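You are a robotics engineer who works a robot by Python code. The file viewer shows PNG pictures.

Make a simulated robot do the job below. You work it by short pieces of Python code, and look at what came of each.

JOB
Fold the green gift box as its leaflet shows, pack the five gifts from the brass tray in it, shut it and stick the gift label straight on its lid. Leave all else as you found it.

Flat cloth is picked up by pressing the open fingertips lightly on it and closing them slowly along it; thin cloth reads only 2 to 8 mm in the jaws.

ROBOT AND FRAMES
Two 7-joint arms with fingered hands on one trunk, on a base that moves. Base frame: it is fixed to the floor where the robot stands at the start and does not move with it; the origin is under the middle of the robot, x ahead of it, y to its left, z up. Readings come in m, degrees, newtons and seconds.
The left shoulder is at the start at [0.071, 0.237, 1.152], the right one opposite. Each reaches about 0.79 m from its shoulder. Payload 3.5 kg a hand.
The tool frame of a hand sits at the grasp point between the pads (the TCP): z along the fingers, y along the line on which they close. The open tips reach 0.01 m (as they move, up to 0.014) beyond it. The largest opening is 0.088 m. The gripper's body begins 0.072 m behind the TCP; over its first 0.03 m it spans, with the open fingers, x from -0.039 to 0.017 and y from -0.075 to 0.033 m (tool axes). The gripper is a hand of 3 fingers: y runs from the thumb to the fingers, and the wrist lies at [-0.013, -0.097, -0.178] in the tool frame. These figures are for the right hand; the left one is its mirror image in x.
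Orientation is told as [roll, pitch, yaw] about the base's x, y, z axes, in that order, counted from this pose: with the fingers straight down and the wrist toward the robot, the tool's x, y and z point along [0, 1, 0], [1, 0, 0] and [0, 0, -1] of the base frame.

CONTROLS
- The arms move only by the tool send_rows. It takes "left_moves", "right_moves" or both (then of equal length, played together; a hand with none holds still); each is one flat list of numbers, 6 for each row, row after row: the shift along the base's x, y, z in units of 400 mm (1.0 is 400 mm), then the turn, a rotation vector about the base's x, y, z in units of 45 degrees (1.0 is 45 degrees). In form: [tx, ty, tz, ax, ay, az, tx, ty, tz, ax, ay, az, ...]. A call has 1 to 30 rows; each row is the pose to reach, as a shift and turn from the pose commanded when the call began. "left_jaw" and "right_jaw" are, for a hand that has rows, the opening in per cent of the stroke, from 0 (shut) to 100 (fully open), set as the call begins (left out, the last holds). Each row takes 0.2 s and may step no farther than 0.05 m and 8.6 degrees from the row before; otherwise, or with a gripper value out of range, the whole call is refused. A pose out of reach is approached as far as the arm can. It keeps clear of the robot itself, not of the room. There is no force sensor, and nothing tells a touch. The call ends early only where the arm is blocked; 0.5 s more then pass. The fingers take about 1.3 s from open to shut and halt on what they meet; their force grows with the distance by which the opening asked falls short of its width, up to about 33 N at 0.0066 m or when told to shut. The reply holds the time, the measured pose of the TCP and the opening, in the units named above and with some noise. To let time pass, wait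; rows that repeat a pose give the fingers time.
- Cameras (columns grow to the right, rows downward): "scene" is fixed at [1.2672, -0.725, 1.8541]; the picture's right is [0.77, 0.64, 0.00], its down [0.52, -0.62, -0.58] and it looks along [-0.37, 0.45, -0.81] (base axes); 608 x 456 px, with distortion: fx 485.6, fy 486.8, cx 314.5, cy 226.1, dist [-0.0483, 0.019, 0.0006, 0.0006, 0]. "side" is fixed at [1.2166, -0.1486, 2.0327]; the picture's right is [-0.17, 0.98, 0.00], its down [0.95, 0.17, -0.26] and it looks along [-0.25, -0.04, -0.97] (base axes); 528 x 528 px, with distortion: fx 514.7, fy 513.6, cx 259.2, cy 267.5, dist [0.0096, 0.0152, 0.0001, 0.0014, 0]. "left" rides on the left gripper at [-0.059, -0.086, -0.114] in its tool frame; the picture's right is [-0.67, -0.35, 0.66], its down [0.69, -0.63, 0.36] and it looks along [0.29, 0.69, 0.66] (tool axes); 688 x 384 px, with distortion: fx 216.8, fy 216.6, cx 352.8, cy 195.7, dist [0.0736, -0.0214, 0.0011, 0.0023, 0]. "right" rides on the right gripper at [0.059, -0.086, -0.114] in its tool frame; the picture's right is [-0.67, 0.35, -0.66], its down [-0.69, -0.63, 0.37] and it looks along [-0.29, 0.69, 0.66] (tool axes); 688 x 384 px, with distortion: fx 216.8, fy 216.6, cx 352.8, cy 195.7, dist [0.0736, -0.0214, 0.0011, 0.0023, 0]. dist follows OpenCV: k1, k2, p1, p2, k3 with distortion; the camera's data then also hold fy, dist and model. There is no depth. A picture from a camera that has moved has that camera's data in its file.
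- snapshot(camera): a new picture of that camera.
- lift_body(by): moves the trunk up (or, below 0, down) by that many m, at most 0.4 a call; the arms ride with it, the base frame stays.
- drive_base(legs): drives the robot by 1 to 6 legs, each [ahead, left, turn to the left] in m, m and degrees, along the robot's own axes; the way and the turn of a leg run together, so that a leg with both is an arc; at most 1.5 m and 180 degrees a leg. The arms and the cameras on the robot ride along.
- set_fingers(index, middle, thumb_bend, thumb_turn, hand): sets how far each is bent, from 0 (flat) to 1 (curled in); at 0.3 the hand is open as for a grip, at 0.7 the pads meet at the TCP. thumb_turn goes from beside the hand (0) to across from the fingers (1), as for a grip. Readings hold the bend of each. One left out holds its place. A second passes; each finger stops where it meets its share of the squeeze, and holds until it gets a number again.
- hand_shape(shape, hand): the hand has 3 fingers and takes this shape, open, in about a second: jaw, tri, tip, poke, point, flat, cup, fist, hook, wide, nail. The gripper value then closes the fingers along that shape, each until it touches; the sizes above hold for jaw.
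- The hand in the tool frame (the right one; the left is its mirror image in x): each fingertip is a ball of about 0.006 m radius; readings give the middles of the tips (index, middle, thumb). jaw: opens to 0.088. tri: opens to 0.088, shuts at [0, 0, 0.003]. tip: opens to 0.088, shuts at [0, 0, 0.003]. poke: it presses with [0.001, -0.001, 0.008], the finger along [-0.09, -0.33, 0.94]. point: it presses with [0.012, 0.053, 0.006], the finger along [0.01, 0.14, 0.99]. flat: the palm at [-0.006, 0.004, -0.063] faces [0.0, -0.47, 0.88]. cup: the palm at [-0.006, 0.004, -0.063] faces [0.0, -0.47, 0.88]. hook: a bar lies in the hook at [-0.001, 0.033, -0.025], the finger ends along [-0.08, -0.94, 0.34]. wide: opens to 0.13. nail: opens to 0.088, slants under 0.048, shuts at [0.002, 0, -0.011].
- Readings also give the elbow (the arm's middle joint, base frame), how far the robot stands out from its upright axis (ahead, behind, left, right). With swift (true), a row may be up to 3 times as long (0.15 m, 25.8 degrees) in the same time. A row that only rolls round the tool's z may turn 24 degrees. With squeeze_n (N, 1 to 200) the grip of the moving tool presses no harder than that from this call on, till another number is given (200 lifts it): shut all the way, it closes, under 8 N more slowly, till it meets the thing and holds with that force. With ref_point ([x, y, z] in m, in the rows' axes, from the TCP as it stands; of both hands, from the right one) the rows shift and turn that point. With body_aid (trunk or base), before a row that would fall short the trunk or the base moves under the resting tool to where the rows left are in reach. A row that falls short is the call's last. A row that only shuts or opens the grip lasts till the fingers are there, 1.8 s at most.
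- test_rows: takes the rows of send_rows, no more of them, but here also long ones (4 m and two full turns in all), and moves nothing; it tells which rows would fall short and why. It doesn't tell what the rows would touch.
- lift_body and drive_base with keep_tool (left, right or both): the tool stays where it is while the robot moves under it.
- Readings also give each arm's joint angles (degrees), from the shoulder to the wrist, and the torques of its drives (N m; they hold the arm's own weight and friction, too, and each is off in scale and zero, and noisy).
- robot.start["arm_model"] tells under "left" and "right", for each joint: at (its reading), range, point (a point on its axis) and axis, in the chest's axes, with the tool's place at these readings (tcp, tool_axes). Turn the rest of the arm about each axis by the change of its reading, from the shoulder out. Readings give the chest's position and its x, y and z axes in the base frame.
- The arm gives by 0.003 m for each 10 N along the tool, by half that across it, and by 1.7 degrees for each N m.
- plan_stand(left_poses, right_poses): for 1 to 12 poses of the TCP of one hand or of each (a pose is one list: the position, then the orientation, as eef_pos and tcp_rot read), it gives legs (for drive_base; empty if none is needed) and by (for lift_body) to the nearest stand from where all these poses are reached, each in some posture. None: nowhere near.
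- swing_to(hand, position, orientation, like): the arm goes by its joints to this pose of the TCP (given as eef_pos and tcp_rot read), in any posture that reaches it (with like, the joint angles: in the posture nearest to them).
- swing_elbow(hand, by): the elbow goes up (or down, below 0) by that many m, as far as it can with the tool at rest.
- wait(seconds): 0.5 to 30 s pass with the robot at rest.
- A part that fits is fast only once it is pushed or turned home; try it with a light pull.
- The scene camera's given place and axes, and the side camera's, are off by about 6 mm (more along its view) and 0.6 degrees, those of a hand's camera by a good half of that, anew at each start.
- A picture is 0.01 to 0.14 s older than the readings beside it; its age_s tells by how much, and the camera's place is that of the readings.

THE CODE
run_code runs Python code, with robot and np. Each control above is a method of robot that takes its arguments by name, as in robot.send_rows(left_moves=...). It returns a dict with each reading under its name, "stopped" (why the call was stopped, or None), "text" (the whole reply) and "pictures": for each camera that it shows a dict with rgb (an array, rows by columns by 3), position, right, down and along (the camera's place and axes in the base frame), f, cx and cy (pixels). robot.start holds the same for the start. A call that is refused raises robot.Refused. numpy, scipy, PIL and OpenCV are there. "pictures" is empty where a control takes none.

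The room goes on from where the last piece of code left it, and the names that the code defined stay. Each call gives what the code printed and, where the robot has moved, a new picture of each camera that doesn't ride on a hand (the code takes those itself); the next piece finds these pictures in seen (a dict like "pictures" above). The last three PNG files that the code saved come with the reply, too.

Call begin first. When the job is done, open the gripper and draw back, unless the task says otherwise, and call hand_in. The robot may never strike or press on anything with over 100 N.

Request:
begin()

```text
The code runs in /workdir/runs/start0.
t: 0.0
left_eef_pos: [0.4205, 0.1466, 1.0065]
left_tcp_rot: [0.0, 0.0, 0.0]
left_width: 0.0877
left_shape: jaw
left_bend: [0.3, 0.3, 0.3, 0.97]
left_fingertips: [[-0.0045, 0.048, 0.0024], [0.008, 0.0502, 0.0027], [0.0001, -0.0491, 0.0009]]
left_joint angles: [65.3, 56.7, -40.8, 138.1, 102.7, -133.5, 128.3]
left_joint torques: [11.7, 3.53, 3.23, 0.99, -0.47, 0.12, 0.01]
left_elbow: [0.2945, 0.4309, 1.0931]
right_eef_pos: [0.3242, -0.4782, 0.9804]
right_tcp_rot: [0.1, 0.0, 0.1]
right_width: 0.0875
right_shape: jaw
right_bend: [0.3, 0.3, 0.3, 0.97]
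right_fingertips: [[0.005, 0.0494, 0.0025], [-0.0089, 0.0503, 0.0028], [0.0003, -0.0505, 0.0008]]
right_joint angles: [-13.8, 54.2, 48.8, 128.7, 105.4, -109.2, 42.0]
right_joint torques: [0.47, 6.76, 4.47, 0.2, 0.02, 0.4, 0.07]
right_elbow: [-0.0073, -0.4948, 0.9972]
trunk travel left (down, up): [-0.225, 0.23]
robot x, y, heading: [0.0011, 0.0014, -0.1]
stands out: [0.485, 0.23, 0.501, 0.569]
chest position: [0.0156, -0.0006, 1.1479]
chest axes: [[0.9899, 0.0001, -0.1417], [0.0, 1.0, 0.0008], [0.1417, -0.0008, 0.9899]]
at 0 s; pictures: scene, side
```

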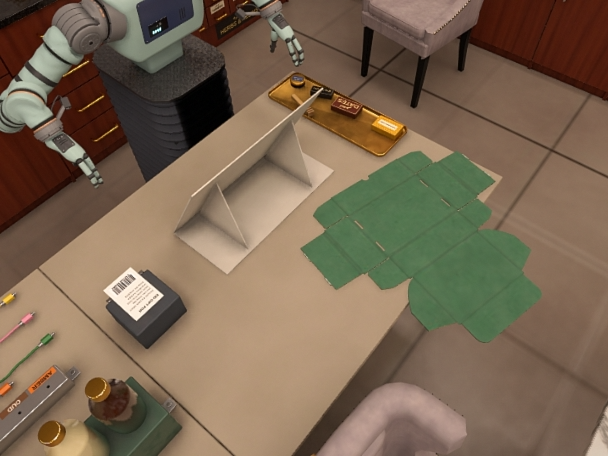

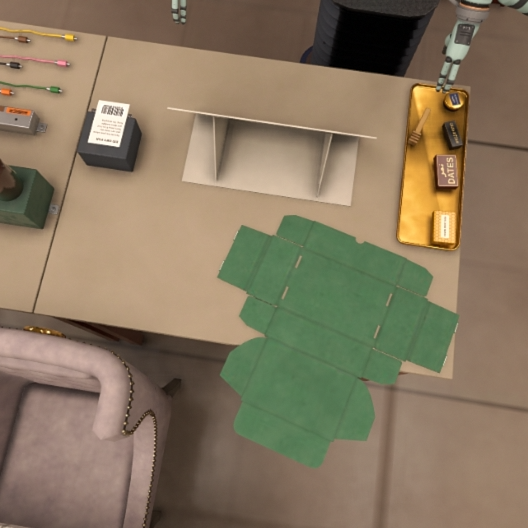

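```python
import cv2, json, time
from PIL import Image
print(robot.start.keys())
for k,v in robot.start.items():
    if k not in('pictures','text'): print(k,v)
def save(img,name,scale=1,crop=None):
    a=img
    if crop: a=a[crop[1]:crop[3],crop[0]:crop[2]]
    if scale!=1: a=cv2.resize(a,None,fx=scale,fy=scale,interpolation=cv2.INTER_CUBIC)
    Image.fromarray(a).save(name)
P={}
for c in ['left','right','scene','side']:
    r=robot.snapshot(camera=c)
    P[c]=r['pictures'][c]
    print({k:v for k,v in P[c].items() if k!='rgb'})
save(P['left']['rgb'],'l.png',2);save(P['right']['rgb'],'r.png',2);save(P['side']['rgb'],'s.png',3,(180,180,500,500))
```

```text
dict_keys(['stopped', 'text', 't', 'left_eef_pos', 'left_tcp_rot', 'left_width', 'left_shape', 'left_bend', 'left_fingertips', 'left_joint angles', 'left_joint torques', 'left_elbow', 'right_eef_pos', 'right_tcp_rot', 'right_width', 'right_shape', 'right_bend', 'right_fingertips', 'right_joint angles', 'right_joint torques', 'right_elbow', 'trunk travel left (down, up)', 'robot x, y, heading', 'stands out', 'chest position', 'chest axes', 'pictures', 'arm_model'])
stopped None
t 0.0
left_eef_pos [0.4205, 0.1466, 1.0065]
left_tcp_rot [0.0, 0.0, 0.0]
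left_width 0.0877
left_shape jaw
left_bend [0.3, 0.3, 0.3, 0.97]
left_fingertips [[-0.0045, 0.048, 0.0024], [0.008, 0.0502, 0.0027], [0.0001, -0.0491, 0.0009]]
left_joint angles [65.3, 56.7, -40.8, 138.1, 102.7, -133.5, 128.3]
left_joint torques [11.7, 3.53, 3.23, 0.99, -0.47, 0.12, 0.01]
left_elbow [0.2945, 0.4309, 1.0931]
right_eef_pos [0.3242, -0.4782, 0.9804]
right_tcp_rot [0.1, 0.0, 0.1]
right_width 0.0875
right_shape jaw
right_bend [0.3, 0.3, 0.3, 0.97]
right_fingertips [[0.005, 0.0494, 0.0025], [-0.0089, 0.0503, 0.0028], [0.0003, -0.0505, 0.0008]]
right_joint angles [-13.8, 54.2, 48.8, 128.7, 105.4, -109.2, 42.0]
right_joint torques [0.47, 6.76, 4.47, 0.2, 0.02, 0.4, 0.07]
right_elbow [-0.0073, -0.4948, 0.9972]
trunk travel left (down, up) [-0.225, 0.23]
robot x, y, heading [0.0011, 0.0014, -0.1]
stands out [0.485, 0.23, 0.501, 0.569]
chest position [0.0156, -0.0006, 1.1479]
chest axes [[0.9899, 0.0001, -0.1417], [0.0, 1.0, 0.0008], [0.1417, -0.0008, 0.9899]]
arm_model {'left': {'at': [65.25, 56.67, -40.76, 138.07, 102.71, -133.46, 128.26], 'range': [[-66.0, 170.0], [-23.0, 147.0], [-147.0, 147.0], [2.0, 144.0], [-164.0, 164.0], [-164.0, 164.0], [-172.0, 172.0]], 'point': [[0.0376, 0.174, 0.0008], [0.0557, 0.2379, 0.0119], [0.119, 0.3014, 0.001], [0.2869, 0.4313, -0.0143], [0.31, 0.3447, 0.02], [0.2986, 0.1608, 0.082], [0.3376, 0.1608, 0.0433]], 'axis': [[0.0005, -0.9556, -0.2947], [0.4169, -0.2677, 0.8687], [-0.7013, -0.7027, 0.1199], [0.1659, -0.3245, -0.9312], [0.0584, 0.9459, -0.3192], [-0.8339, 0.5362, -0.1308], [-0.7098, 0.0008, 0.7044]], 'slides': [False, False, False, False, False, False, False], 'tcp': [0.4199, 0.1479, -0.0801], 'tool_axes': [[0.0001, 1.0, -0.001], [0.9897, 0.0, 0.1429], [0.1429, -0.001, -0.9897]]}, 'right': {'at': [-13.78, 54.25, 48.78,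 128.67, 105.4, -109.23, 42.0], 'range': [[-66.0, 170.0], [-23.0, 147.0], [-147.0, 147.0], [2.0, 144.0], [-164.0, 164.0], [-164.0, 164.0], [-172.0, 172.0]], 'point': [[0.0376, -0.1721, 0.0011], [0.0328, -0.2393, 0.0017], [0.0157, -0.312, -0.0491], [-0.0025, -0.4959, -0.1546], [0.0708, -0.5118, -0.0949], [0.2072, -0.4883, 0.0417], [0.2462, -0.4883, 0.003]], 'axis': [[-0.0007, -0.9551, 0.2963], [-0.9717, 0.0707, 0.2255], [-0.189, -0.8052, -0.562], [-0.6374, -0.3348, 0.694], [0.7013, 0.1209, 0.7025], [0.7638, -0.6427, 0.0601], [0.71, -0.0004, -0.7042]], 'slides': [False, False, False, False, False, False, False], 'tcp': [0.3285, -0.4758, -0.1204], 'tool_axes': [[-0.001, 1.0, -0.0015], [0.9897, 0.0012, 0.1432], [0.1432, -0.0014, -0.9897]]}}
{'position': array([0.3359, 0.0867, 1.1215]), 'right': array([-0.3487, -0.6702, -0.6551]), 'down': array([-0.6311,  0.6848, -0.3644]), 'along': array([ 0.6929,  0.2864, -0.6617]), 'f': 216.8, 'cx': 352.8, 'cy': 195.7, 'fy': 216.6, 'dist': array([ 0.0736, -0.0214,  0.0011,  0.0023,  0.    ]), 'model': 'radial', 'age_s': 0.021}
{'position': array([ 0.2394, -0.4193,  1.095 ]), 'right': array([ 0.3487, -0.6695,  0.6559]), 'down': array([-0.6281, -0.6863, -0.3666]), 'along': array([ 0.6956, -0.2842, -0.6599]), 'f': 216.8, 'cx': 352.8, 'cy': 195.7, 'fy': 216.6, 'dist': array([ 0.0736, -0.0214,  0.0011,  0.0023,  0.    ]), 'model': 'radial', 'age_s': 0.047}
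{'position': array([ 1.2672, -0.725 ,  1.8541]), 'right': array([0.768 , 0.6404, 0.    ]), 'down': array([ 0.5197, -0.6233, -0.5843]), 'along': array([-0.3742,  0.4488, -0.8115]), 'f': 485.6, 'cx': 314.5, 'cy': 226.1, 'fy': 486.8, 'dist': array([-0.0483,  0.019 ,  0.0006,  0.0006,  0.    ]), 'model': 'radial', 'age_s': 0.046}
{'position': array([ 1.2166, -0.1486,  2.0327]), 'right': array([-0.1741,  0.9847,  0.    ]), 'down': array([ 0.952 ,  0.1683, -0.2557]), 'along': array([-0.2518, -0.0445, -0.9668]), 'f': 514.7, 'cx': 259.2, 'cy': 267.5, 'fy': 513.6, 'dist': array([0.0096, 0.0152, 0.0001, 0.0014, 0.    ]), 'model': 'radial', 'age_s': 0.036}
at 0 s; pictures: l.png, r.png, s.png
```

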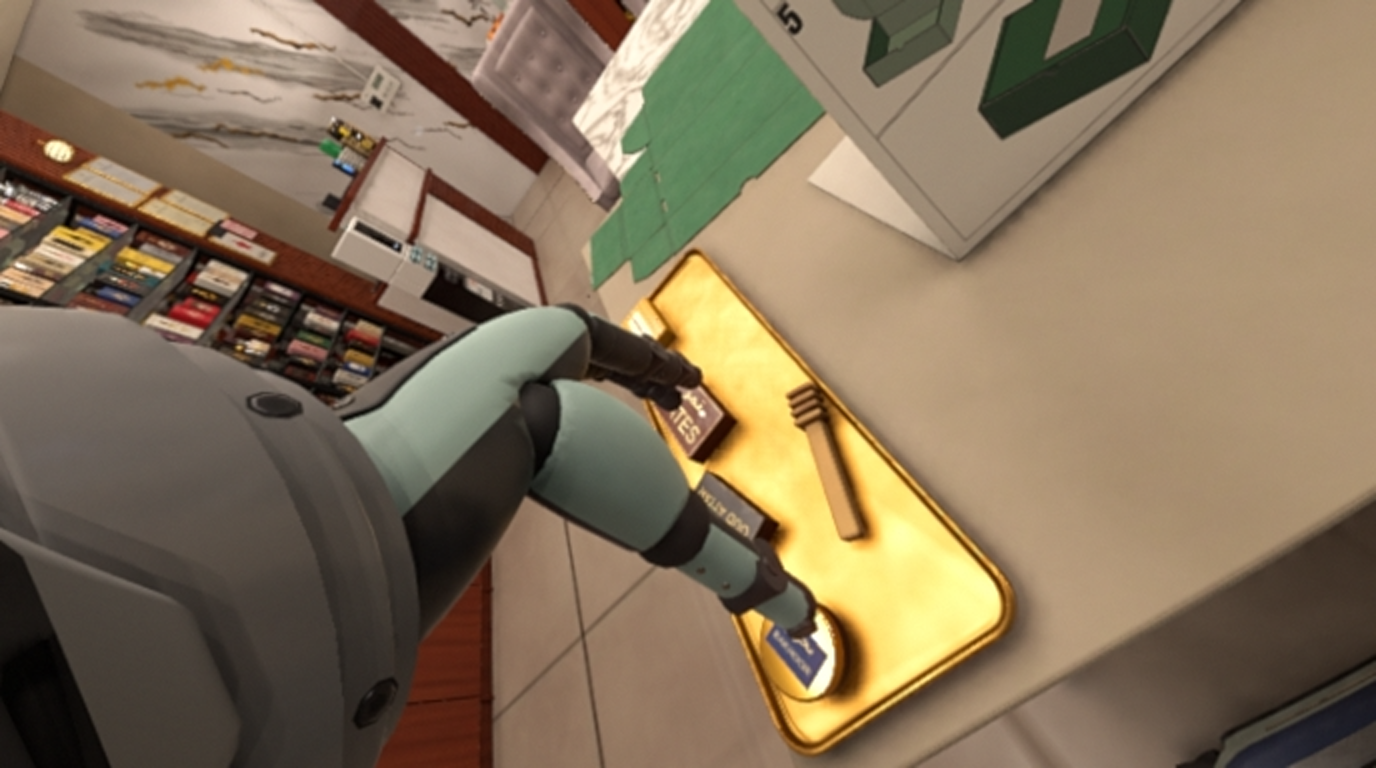

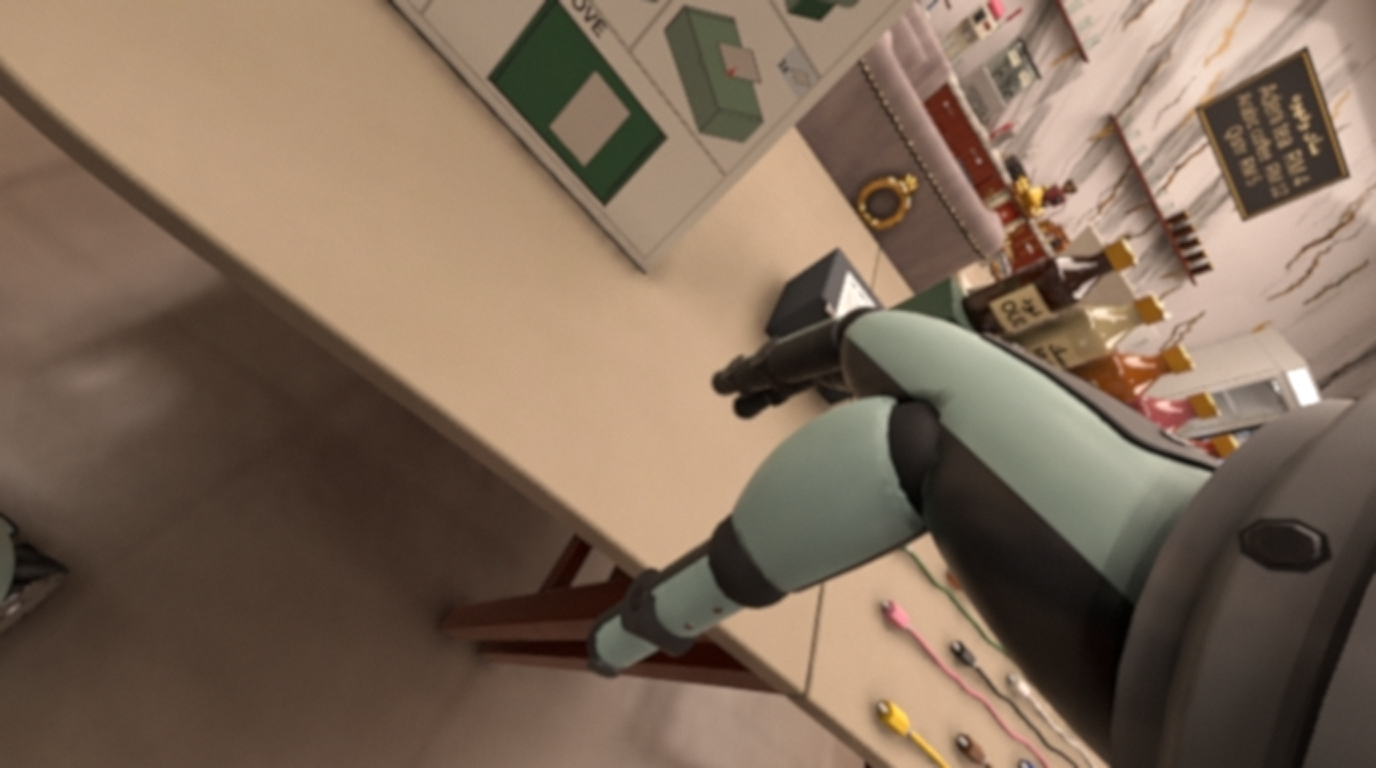

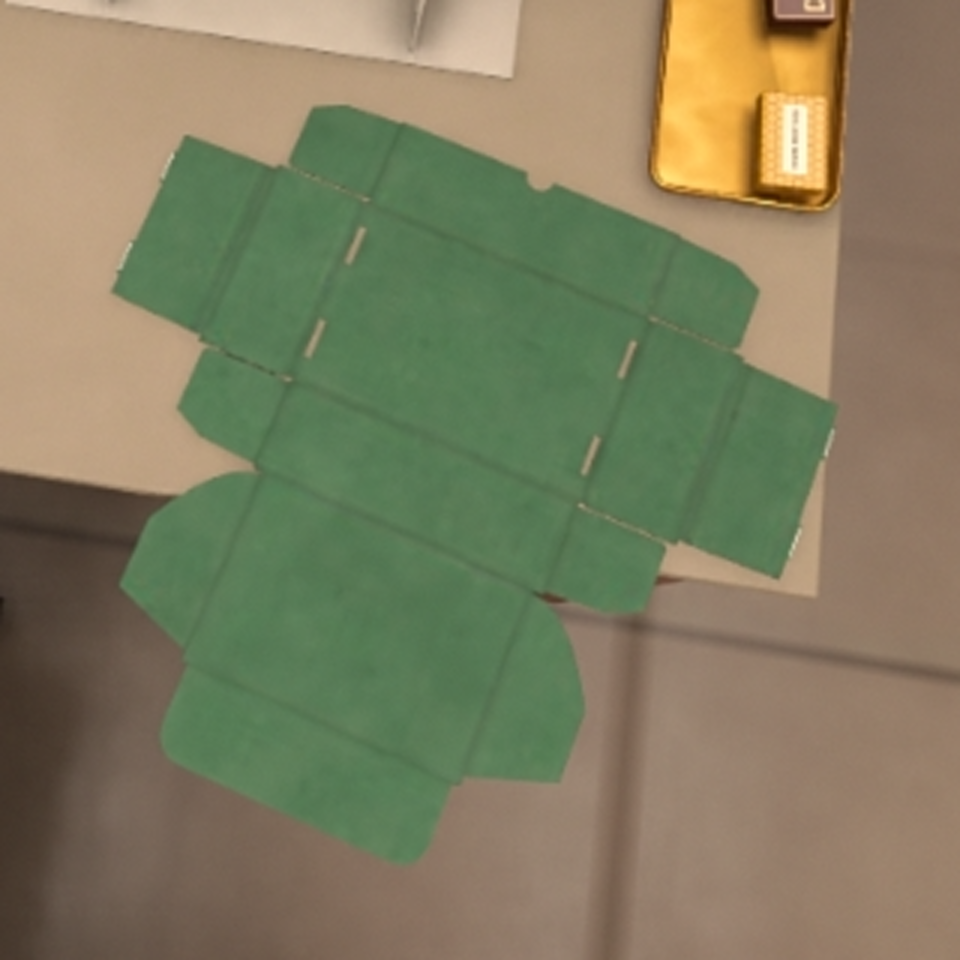

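```python
from scipy.spatial.transform import Rotation as Rot
np.set_printoptions(precision=4,suppress=True,linewidth=150)
def Kof(p): return np.array([[p['f'],0,p['cx']],[0,p.get('fy',p['f']),p['cy']],[0,0,1.]])
def Rof(p):
    M=np.array([p['right'],p['down'],p['along']],float)
    u,s,vt=np.linalg.svd(M); return u@vt
def ray(p,uv):
    n=cv2.undistortPoints(np.array(uv,float).reshape(-1,1,2),Kof(p),np.array(p['dist'],float)).reshape(-1,2)
    d=np.c_[n,np.ones(len(n))]@Rof(p); d/=np.linalg.norm(d,axis=1)[:,None]
    return d[0] if np.ndim(uv)==1 else d
def onz(p,uv,z):
    d=ray(p,uv); o=np.array(p['position'])
    t=(z-o[2])/d[...,2]
    return o+d*np.expand_dims(t,-1)
def proj(p,X):
    X=np.array(X,float); c=(X.reshape(-1,3)-p['position'])@Rof(p).T
    x=c[:,0]/c[:,2];y=c[:,1]/c[:,2];k1,k2,p1,p2,k3=p['dist'];r2=x*x+y*y
    f=1+k1*r2+k2*r2*r2
    u=x*f+2*p1*x*y+p2*(r2+2*x*x);v=y*f+p1*(r2+2*y*y)+2*p2*x*y
    o=np.c_[p['f']*u+p['cx'],p.get('fy',p['f'])*v+p['cy']]
    o[(c[:,2]<=0.005)|(r2>4.5)]=-1e4
    return o[0] if X.ndim==1 else o
def tri(*pairs):
    A=np.zeros((3,3));b=np.zeros(3);L=[]
    for p,uv in pairs:
        d=ray(p,uv);M=np.eye(3)-np.outer(d,d);A+=M;b+=M@p['position'];L.append((M,np.array(p['position'])))
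    X=np.linalg.solve(A,b)
    return X,max(np.linalg.norm(M@(X-o)) for M,o in L)
S=P['side'];C=P['scene']
for n,a,b in [('table far-left corner',(452.5,378.5),(502,177)),('stand base far left',(351,205),(333,170)),('stand base far right',(183,181),(228,274)),('leaf top right',(168,108),(190,197)),('leaf top left',(376,138),(323,88)),('flap R near',(242,225),(301,247)),('flap R far',(217.5,277),(336,289)),('flap L',(459,314),(456,151)),('flap L far',(440,372.5),(495,180))]:
    print(n,tri((S,a),(C,b)))
save(C['rgb'],'c.png',3,(250,50,580,360))
save(C['rgb'],'c2.png',4,(80,230,220,370))
save(S['rgb'],'s2.png',4,(380,70,480,260))
```

```text
table far-left corner (array([1.0962, 0.2565, 0.8841]), np.float64(0.005310917945228801))
stand base far left (array([ 0.732 , -0.012 ,  0.8815]), np.float64(0.005388034339424252))
stand base far right (array([ 0.7428, -0.4194,  0.8799]), np.float64(0.007830434062232104))
leaf top right (array([ 0.6951, -0.4236,  1.1261]), np.float64(0.005356563976932166))
leaf top left (array([ 0.6938, -0.0126,  1.1346]), np.float64(0.004788962513490401))
flap R near (array([ 0.8296, -0.2581,  0.8876]), np.float64(0.005980263489359503))
flap R far (array([ 0.9622, -0.291 ,  0.883 ]), np.float64(0.005945929561582179))
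flap L (array([0.9526, 0.2587, 0.8869]), np.float64(0.005866724690798022))
flap L far (array([1.0887, 0.2258, 0.893 ]), np.float64(0.004863436252230844))
at 0 s; pictures: c.png, c2.png, s2.png
```

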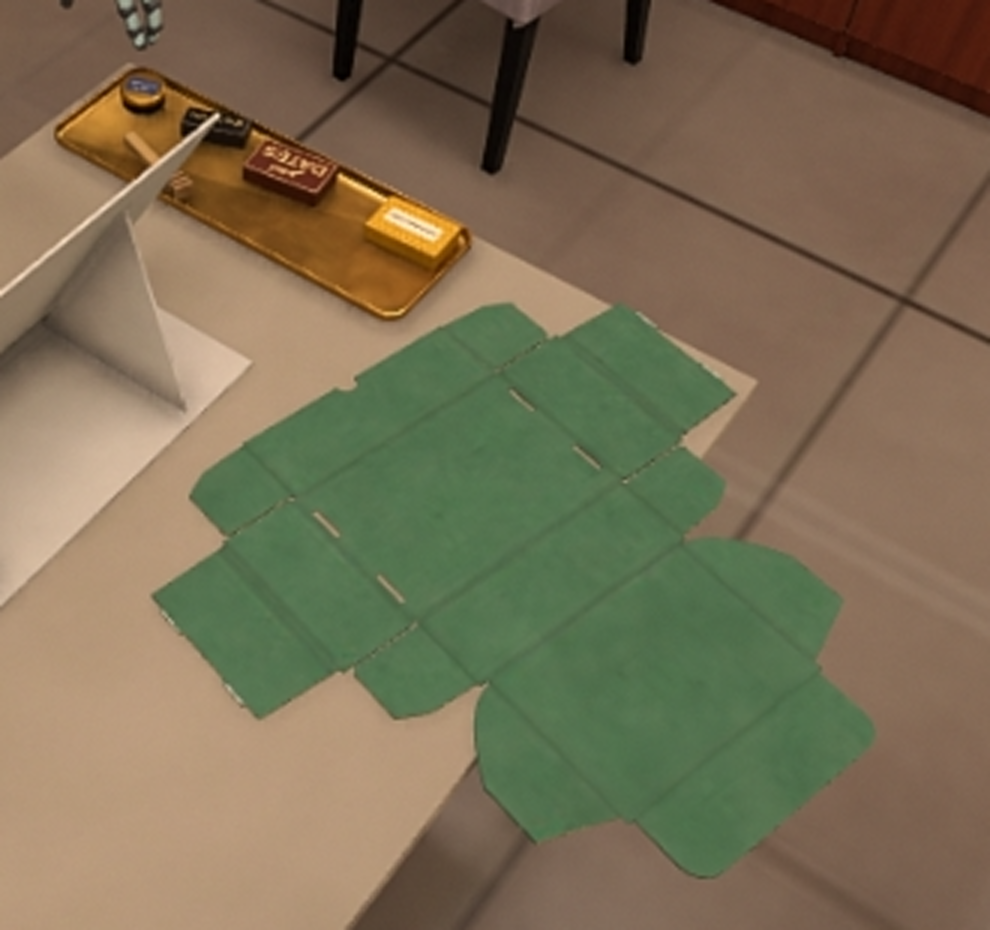

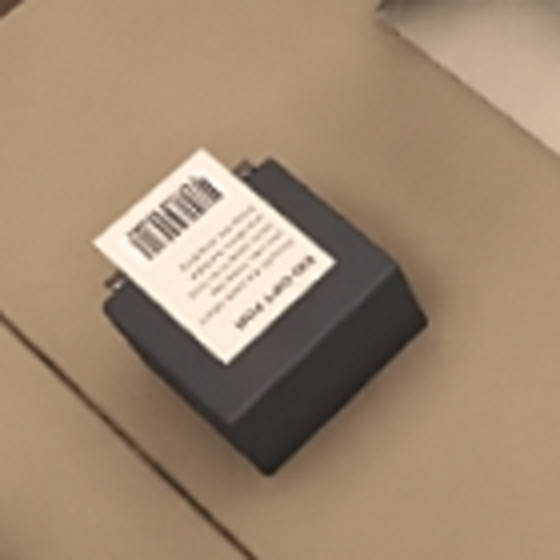

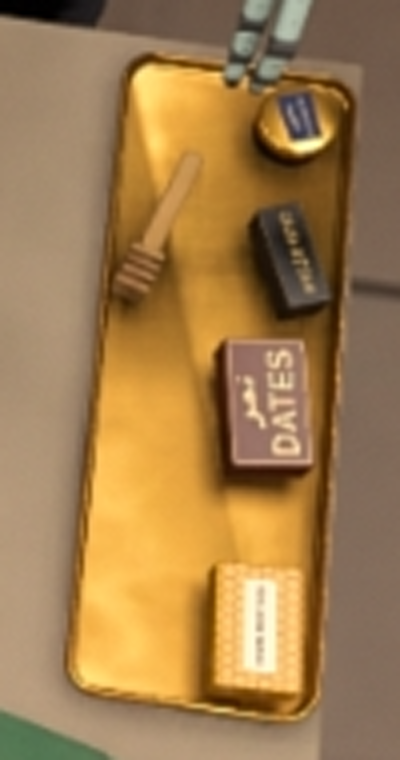

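```python
R0=np.array([[0,1,0],[1,0,0],[0,0,-1.]]).T
def RM(rpy): return Rot.from_euler('xyz',rpy,degrees=True).as_matrix()@R0
def RPY(R): return Rot.from_matrix(R@R0.T).as_euler('xyz',degrees=True)
def rot(ax,deg):
    ax={'x':[1,0,0],'y':[0,1,0],'z':[0,0,1]}[ax] if isinstance(ax,str) else ax
    ax=np.array(ax,float); return Rot.from_rotvec(ax/np.linalg.norm(ax)*np.radians(deg)).as_matrix()
ST={'r':robot.start}
CMD={}
def upd(r):
    if 'left_eef_pos' in r: ST['r']=r
    return r
def meas(h): r=ST['r']; return np.array(r[h+'_eef_pos']),RM(r[h+'_tcp_rot'])
def sync(*hs):
    for h in hs or ('left','right'): CMD[h]=meas(h)
sync()
def interp(p0,Ra,p1,Rb,n):
    rv=Rot.from_matrix(Rb@Ra.T).as_rotvec()
    return [(p0+(p1-p0)*k/n,Rot.from_rotvec(rv*k/n).as_matrix()@Ra) for k in range(1,n+1)]
def nsteps(p0,Ra,p1,Rb,step,ang):
    return max(1,int(np.ceil(np.linalg.norm(p1-p0)/step-1e-9)),int(np.ceil(np.degrees(Rot.from_matrix(Rb@Ra.T).magnitude())/ang-1e-9)))
def rows_of(h,poses):
    p0,Ra=CMD[h];o=[]
    for p,R in poses:
        o+=list((p-p0)/0.4)+list(np.degrees(Rot.from_matrix(R@Ra.T).as_rotvec())/45)
    return [float(x) for x in o]
def play(paths,jaw={},quiet=False,**kw):
    n=max(len(v) for v in paths.values())
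    paths={h:list(v)+[v[-1]]*(n-len(v)) for h,v in paths.items()}
    i=0
    while i<n:
        j=min(n,i+30)
        for h,v in paths.items():
            for k in range(i,j):
                if np.degrees(Rot.from_matrix(v[k][1]@CMD[h][1].T).magnitude())>165: j=k;break
        a={h+'_moves':rows_of(h,v[i:j]) for h,v in paths.items()}
        if i==0:
            for h,x in jaw.items(): a[h+'_jaw']=float(x)
        r=upd(robot.send_rows(**a,**kw))
        for h,v in paths.items(): CMD[h]=v[j-1]
        if r['stopped']:
            print('STOPPED:',r['stopped']); sync(*paths.keys()); break
        i=j
    if not quiet:
        for h in paths:
            p,R=meas(h); print(h,p,r[h+'_tcp_rot'],'w',r[h+'_width'],'err',np.round((p-paths[h][-1][0])*1000,1),round(np.degrees(Rot.from_matrix(R@paths[h][-1][1].T).magnitude()),1))
    return r
def asR(R,h):
    if R is None: return CMD[h][1]
    R=np.array(R,float); return RM(R) if R.ndim==1 else R
def mkpath(h,wps,step=0.035,ang=7):
    p0,Ra=CMD[h];o=[]
    for w in wps:
        p,R=w
        p=p0 if p is None else np.array(p,float); R=Ra if R is None else asR(R,h)
        o+=interp(p0,Ra,p,R,nsteps(p0,Ra,p,R,step,ang));p0,Ra=p,R
    return o
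def go(h,p=None,R=None,jaw=None,step=0.035,ang=7,**kw):
    return play({h:mkpath(h,[(p,R)],step,ang)},{} if jaw is None else {h:jaw},**kw)
def via(h,wps,jaw=None,step=0.035,ang=7,**kw):
    return play({h:mkpath(h,wps,step,ang)},{} if jaw is None else {h:jaw},**kw)
def rel(h,d,**kw): return go(h,CMD[h][0]+np.array(d,float),**kw)
def test(h,wps):
    poses=[(np.array(p,float),asR(R,h)) for p,R in wps]
    r=robot.test_rows(**{h+'_moves':rows_of(h,poses)}); print(r['text']); return r
def snap(c):
    r=upd(robot.snapshot(camera=c)); return r['pictures'][c]
def look(p,at=None,fov=70,size=(1000,800),up=(0,0,1),name=None):
    o=np.array(p['position']);z=np.array(p['along']) if at is None else np.array(at,float)-o
    z=z/np.linalg.norm(z);x=np.cross(z,up);x/=np.linalg.norm(x);y=np.cross(z,x)
    f=size[0]/2/np.tan(np.radians(fov/2))
    u,v=np.meshgrid(np.arange(size[0])-size[0]/2,np.arange(size[1])-size[1]/2)
    X=o+(z+u[...,None]/f*x+v[...,None]/f*y)
    m=proj(p,X.reshape(-1,3)).reshape(size[1],size[0],2).astype(np.float32)
    im=cv2.remap(p['rgb'],m[...,0],m[...,1],cv2.INTER_CUBIC)
    if name: Image.fromarray(im).save(name)
    return dict(rgb=im,position=o,right=x,down=y,along=z,f=f,fy=f,cx=size[0]/2,cy=size[1]/2,dist=np.zeros(5))
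test('right',[((0.40,-0.32,1.02),(0,-20,25))])
r=go('right',(0.40,-0.32,1.02),(0,-20,25))
p=snap('right');print(p['position'])
save(p['rgb'],'r.png',2)
v=look(p,(0.65,-0.215,1.0),90,(1300,900),name='v.png')
```

```text
every row is in reach
right fingertips at the last pose, as now bent (base frame): [[0.44, -0.294, 1.036], [0.447, -0.306, 1.035], [0.357, -0.338, 1.003]]
right [ 0.3994 -0.3183  1.0195] [-0.1, -20.0, 24.8] w 0.0876 err [-0.6  1.7 -0.5] 0.3
[ 0.2664 -0.3154  1.0997]
at 2 s; pictures: scene, side, r.png, v.png
```

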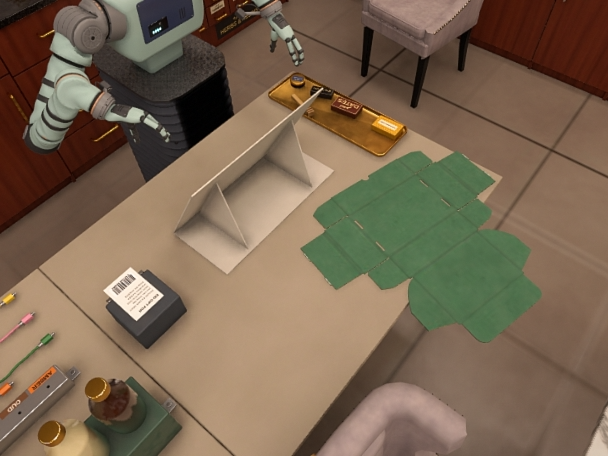

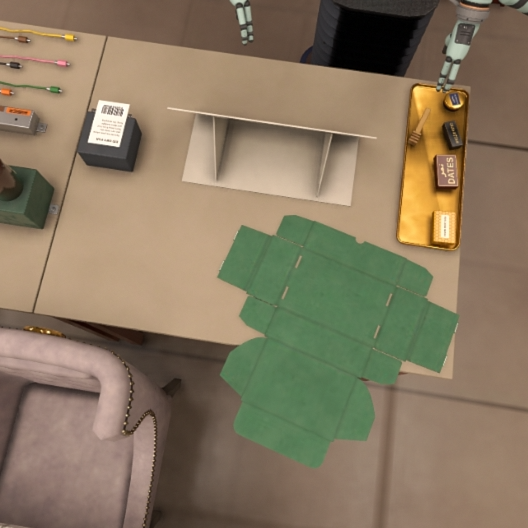

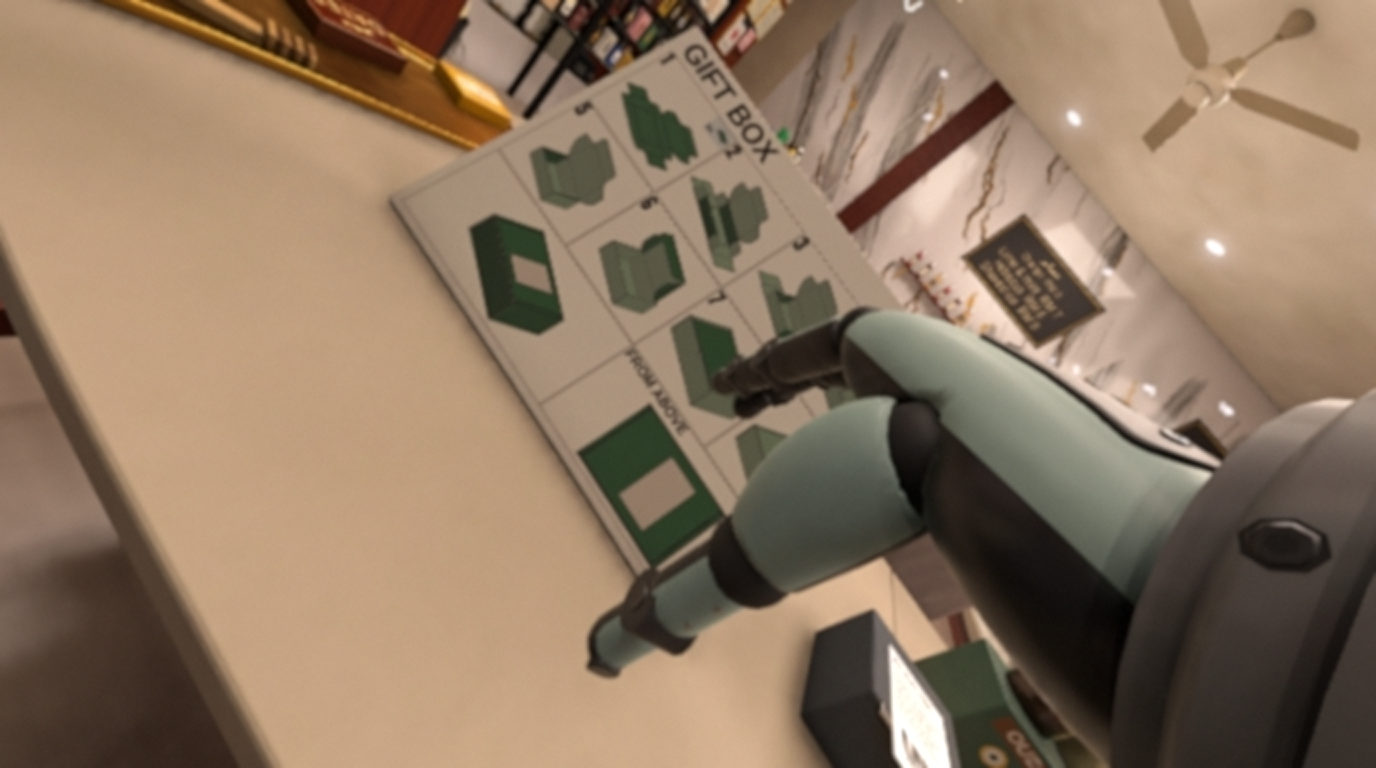

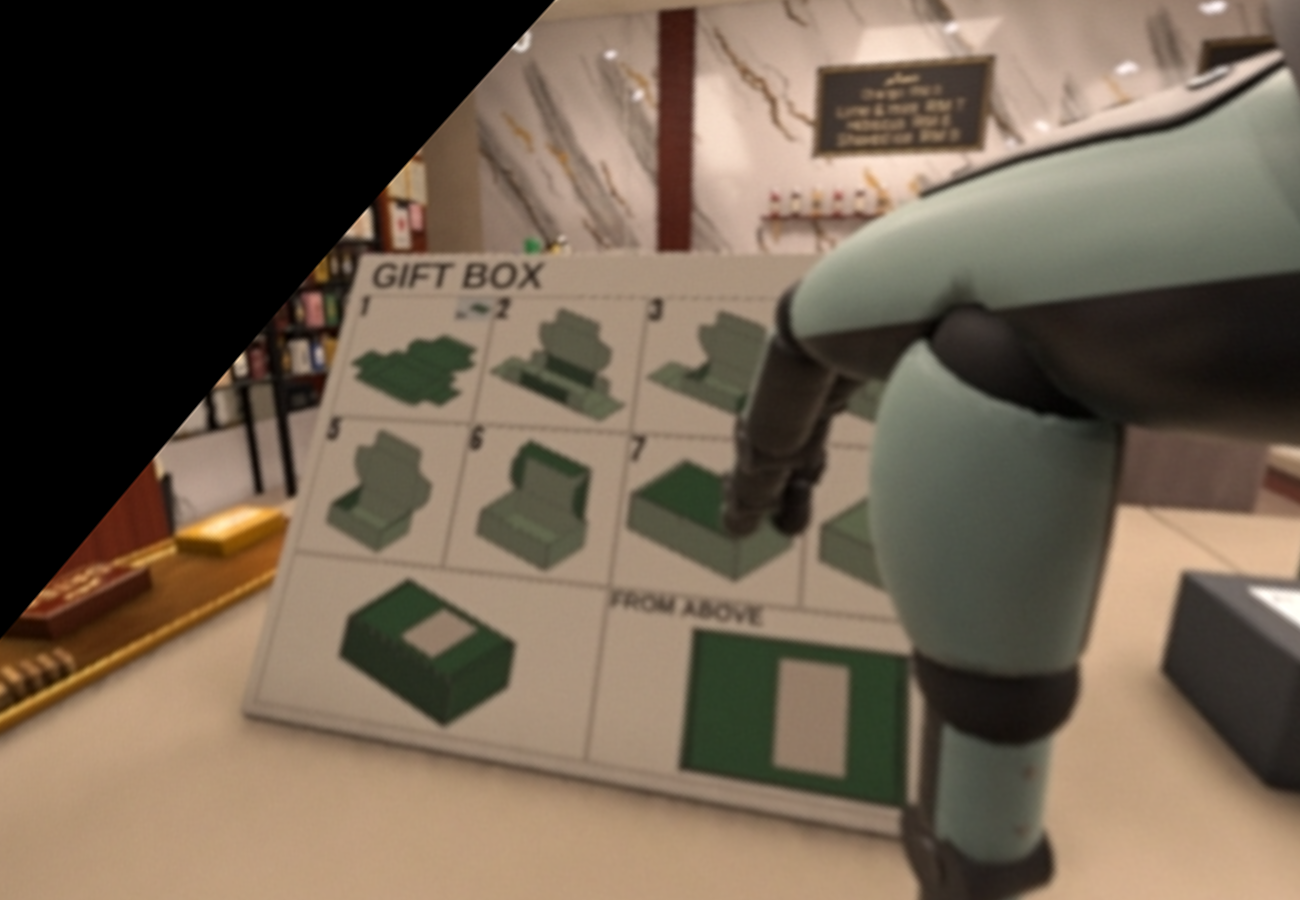

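```python
print(onz(p,(391/2,201/2),0.88), onz(P['right'],(645/2,270/2),0.88), onz(P['left'],(960/2,259/2),0.88))
TL=np.array([0.694,-0.014,1.13]);TR=np.array([0.695,-0.424,1.13]);BL=np.array([0.59,-0.014,0.88])
def rectify(p,O,U,V,w,h,res=0.0004):
    u,v=np.meshgrid(np.arange(int(w/res))*res,np.arange(int(h/res))*res)
    X=np.array(O)+u[...,None]*np.array(U)+v[...,None]*np.array(V)
    m=proj(p,X.reshape(-1,3)).reshape(u.shape+(2,)).astype(np.float32)
    return cv2.remap(p['rgb'],m[...,0],m[...,1],cv2.INTER_CUBIC)
U=(TR-TL)/np.linalg.norm(TR-TL);V=(BL-TL)/np.linalg.norm(BL-TL)
LP=[]
for i,(pos,o) in enumerate([((0.55,-0.22,1.02),(0,0,-15)),((0.55,-0.43,1.02),(0,0,-15))]):
    go('right',pos,o)
    p=snap('right');print(p['position']);LP.append(p)
    save(rectify(p,TL-0.02*U-0.02*V,U,V,0.46,0.31,0.0003),f'lf{i}.png')
```

```text
[ 0.5028 -0.0328  0.88  ] [ 0.5118 -0.4192  0.88  ] [0.5137 0.0088 0.88  ]
right [ 0.5505 -0.2164  1.0208] [-0.3, -0.3, -14.7] w 0.0876 err [0.5 3.6 0.8] 0.5
[ 0.4822 -0.1371  1.1356]
right [ 0.5489 -0.4292  1.0208] [-0.2, -0.1, -15.1] w 0.0876 err [-1.1  0.8  0.8] 0.2
[ 0.4809 -0.35    1.1353]
at 6 s; pictures: scene, side, lf0.png, lf1.png
```

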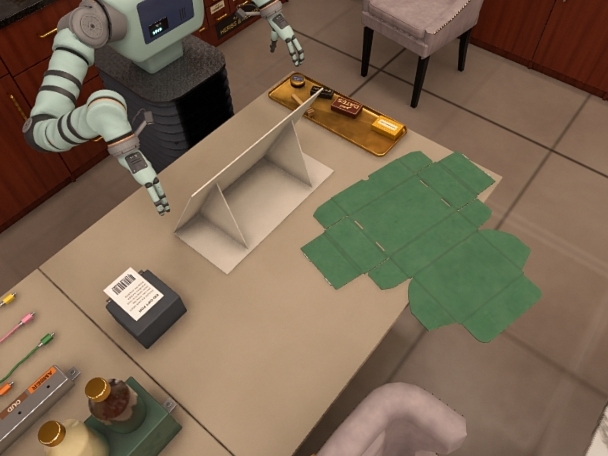

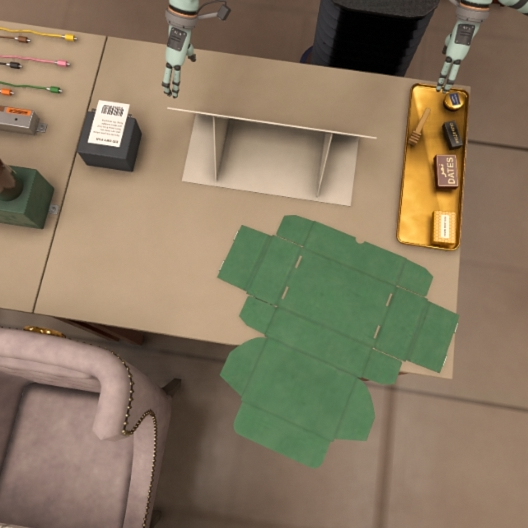

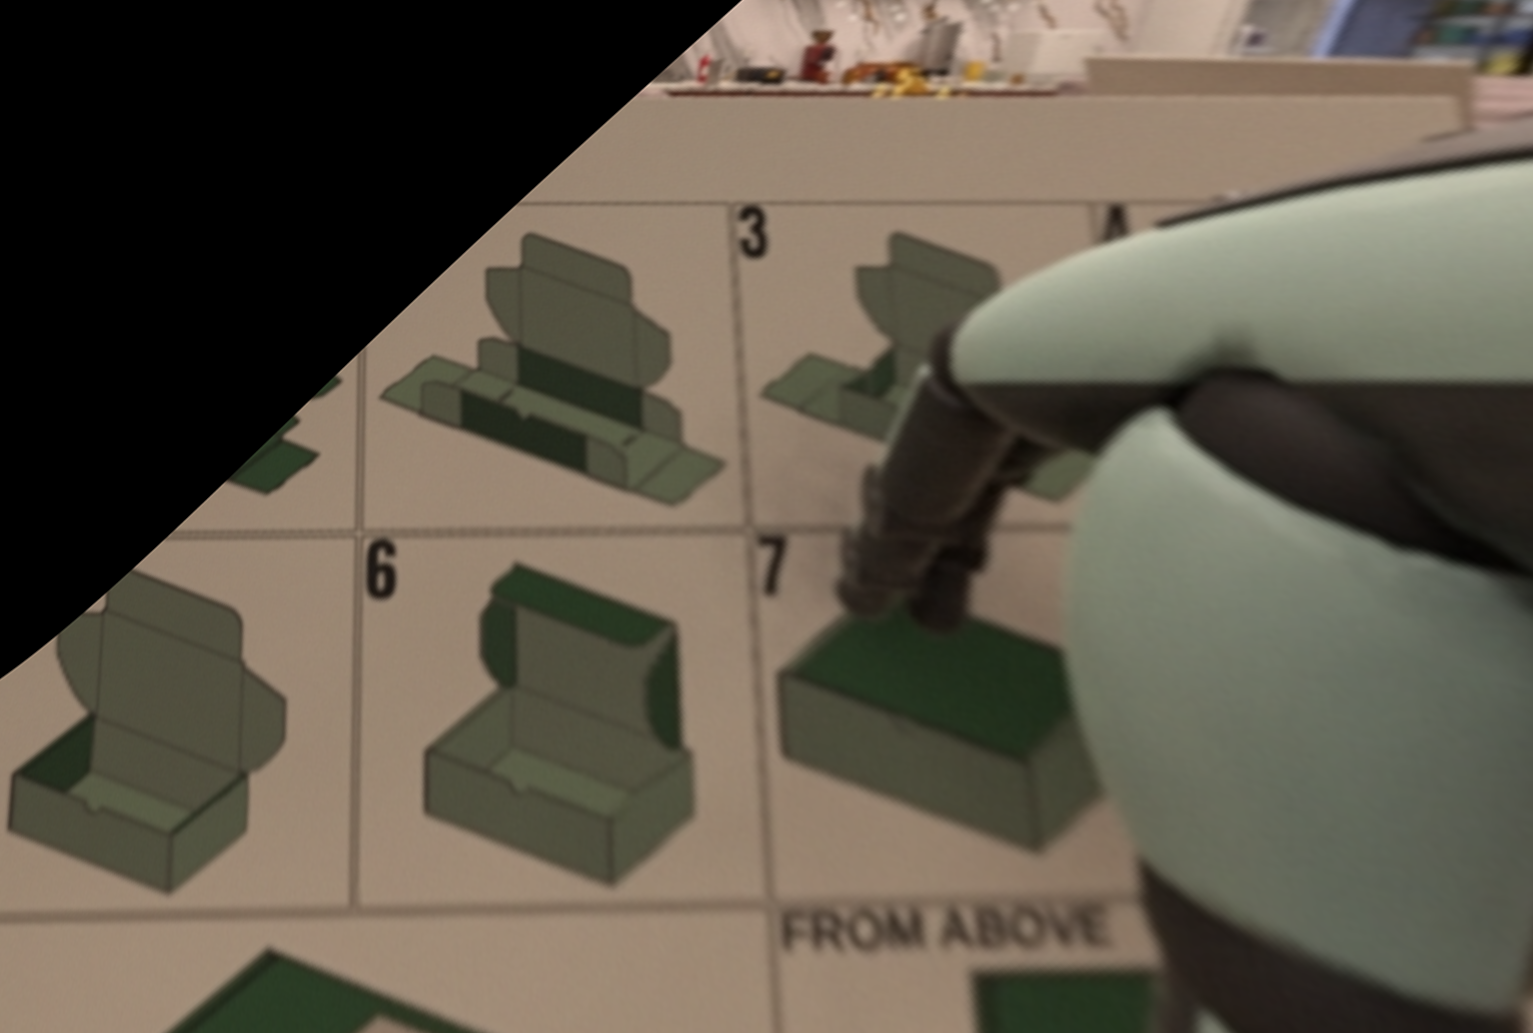

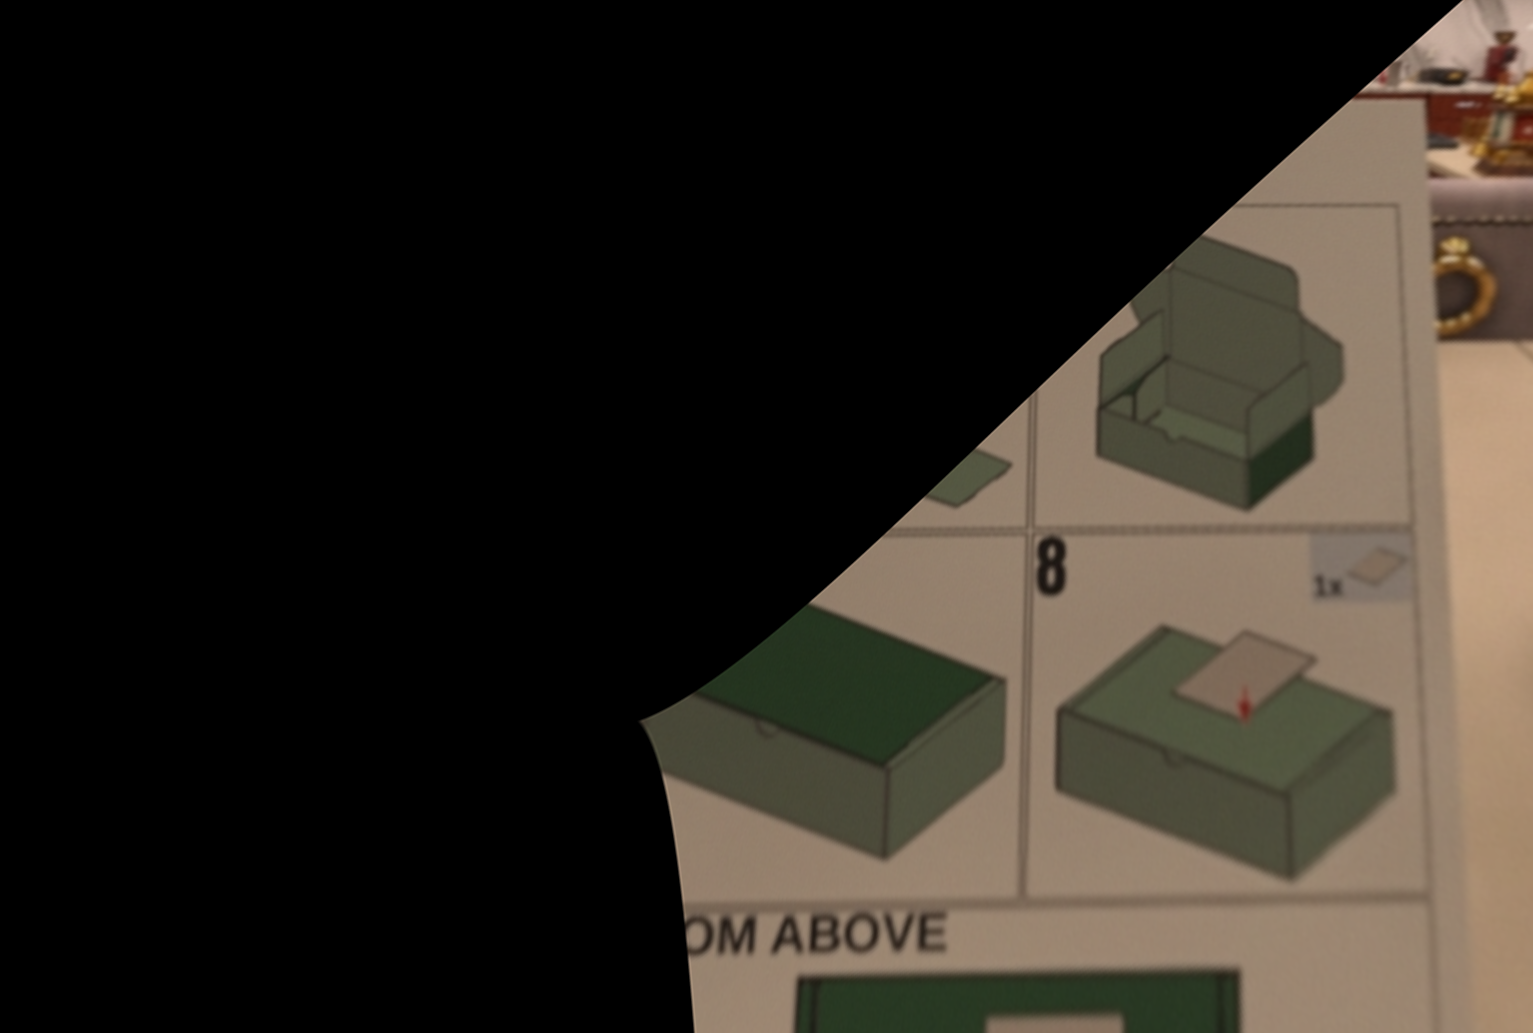

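```python
go('right',(0.42,-0.40,1.03),(0,-10,10))
p=snap('right');save(p['rgb'],'r.png',2)
print(onz(C,(174,233),0.88))
print(tri((P['right'],(645/2,270/2)),(C,(174,233))))
print('diff',np.abs(snap('side')['rgb'].astype(int)-S['rgb'])[100:220,160:380].mean())
pA=p
```

```text
right [ 0.4196 -0.4001  1.032 ] [-0.2, -10.2, 9.8] w 0.0874 err [-0.4 -0.1  2. ] 0.4
[ 0.5661 -0.4234  0.88  ]
(array([ 0.5467, -0.4172,  0.8531]), np.float64(0.0020508919583906993))
diff 1.2443939393939394
at 7 s; pictures: scene, side, r.png
```

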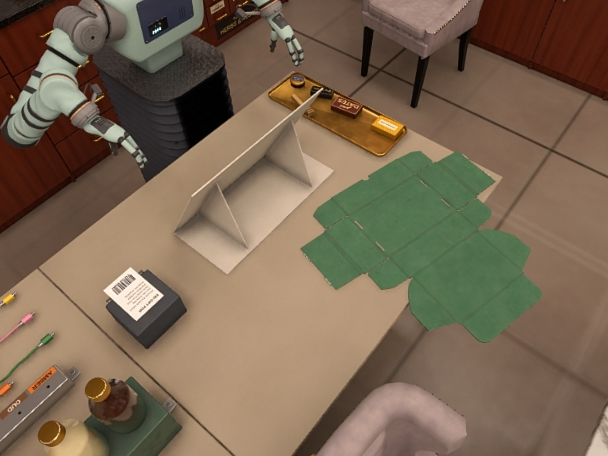

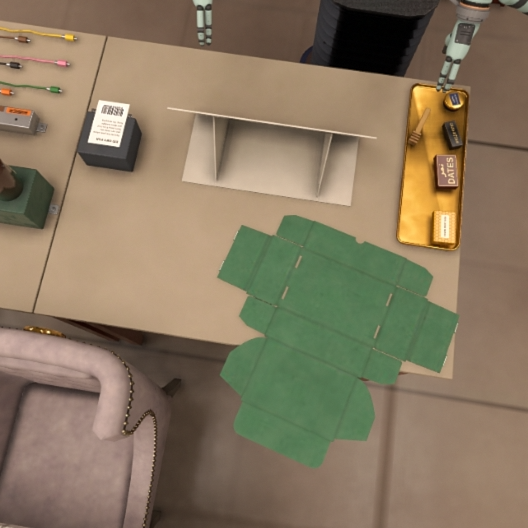

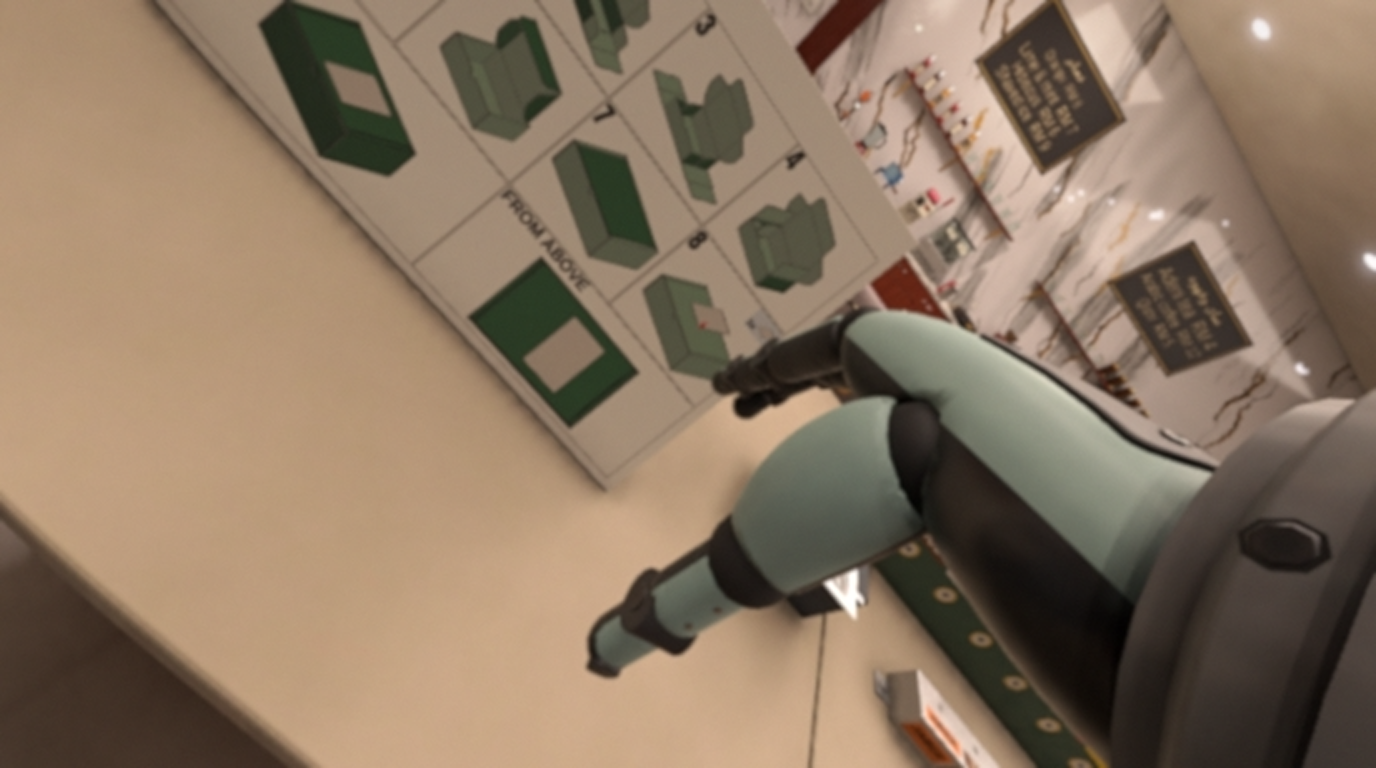

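```python
X,e=tri((P['right'],(645/2,270/2)),(pA,(606/2,489/2)),(C,(174,233)));print(X,e)
print(tri((pA,(918/2,246/2)),(S,(168,108)),(C,(190,197))))
TL=np.array([0.678,-0.010,1.105]);TR=np.array([0.68,-0.42,1.105]);BL=np.array([0.545,-0.010,0.853])
U=(TR-TL)/np.linalg.norm(TR-TL);V=(BL-TL)/np.linalg.norm(BL-TL)
save(rectify(pA,TL-0.02*U-0.02*V,U,V,0.46,0.33,0.0003),'lf.png')
go('right',(0.44,-0.62,1.02),(0,0,0))
pB=snap('right');save(pB['rgb'],'r.png',2)
go('right',(0.40,-0.50,1.0),(0,-10,-30))
pC=snap('right');save(pC['rgb'],'r2.png',2)
```

```text
[ 0.5442 -0.4184  0.8516] 0.004441534040492734
(array([ 0.6916, -0.423 ,  1.1201]), np.float64(0.006335561096591698))
right [ 0.4388 -0.6189  1.0194] [0.3, 0.2, 0.0] w 0.0874 err [-1.2  1.1 -0.6] 0.4
right [ 0.3999 -0.4979  1.0009] [0.0, -10.2, -30.0] w 0.0874 err [-0.1  2.1  0.9] 0.2
at 11 s; pictures: scene, side, lf.png, r.png, r2.png
```

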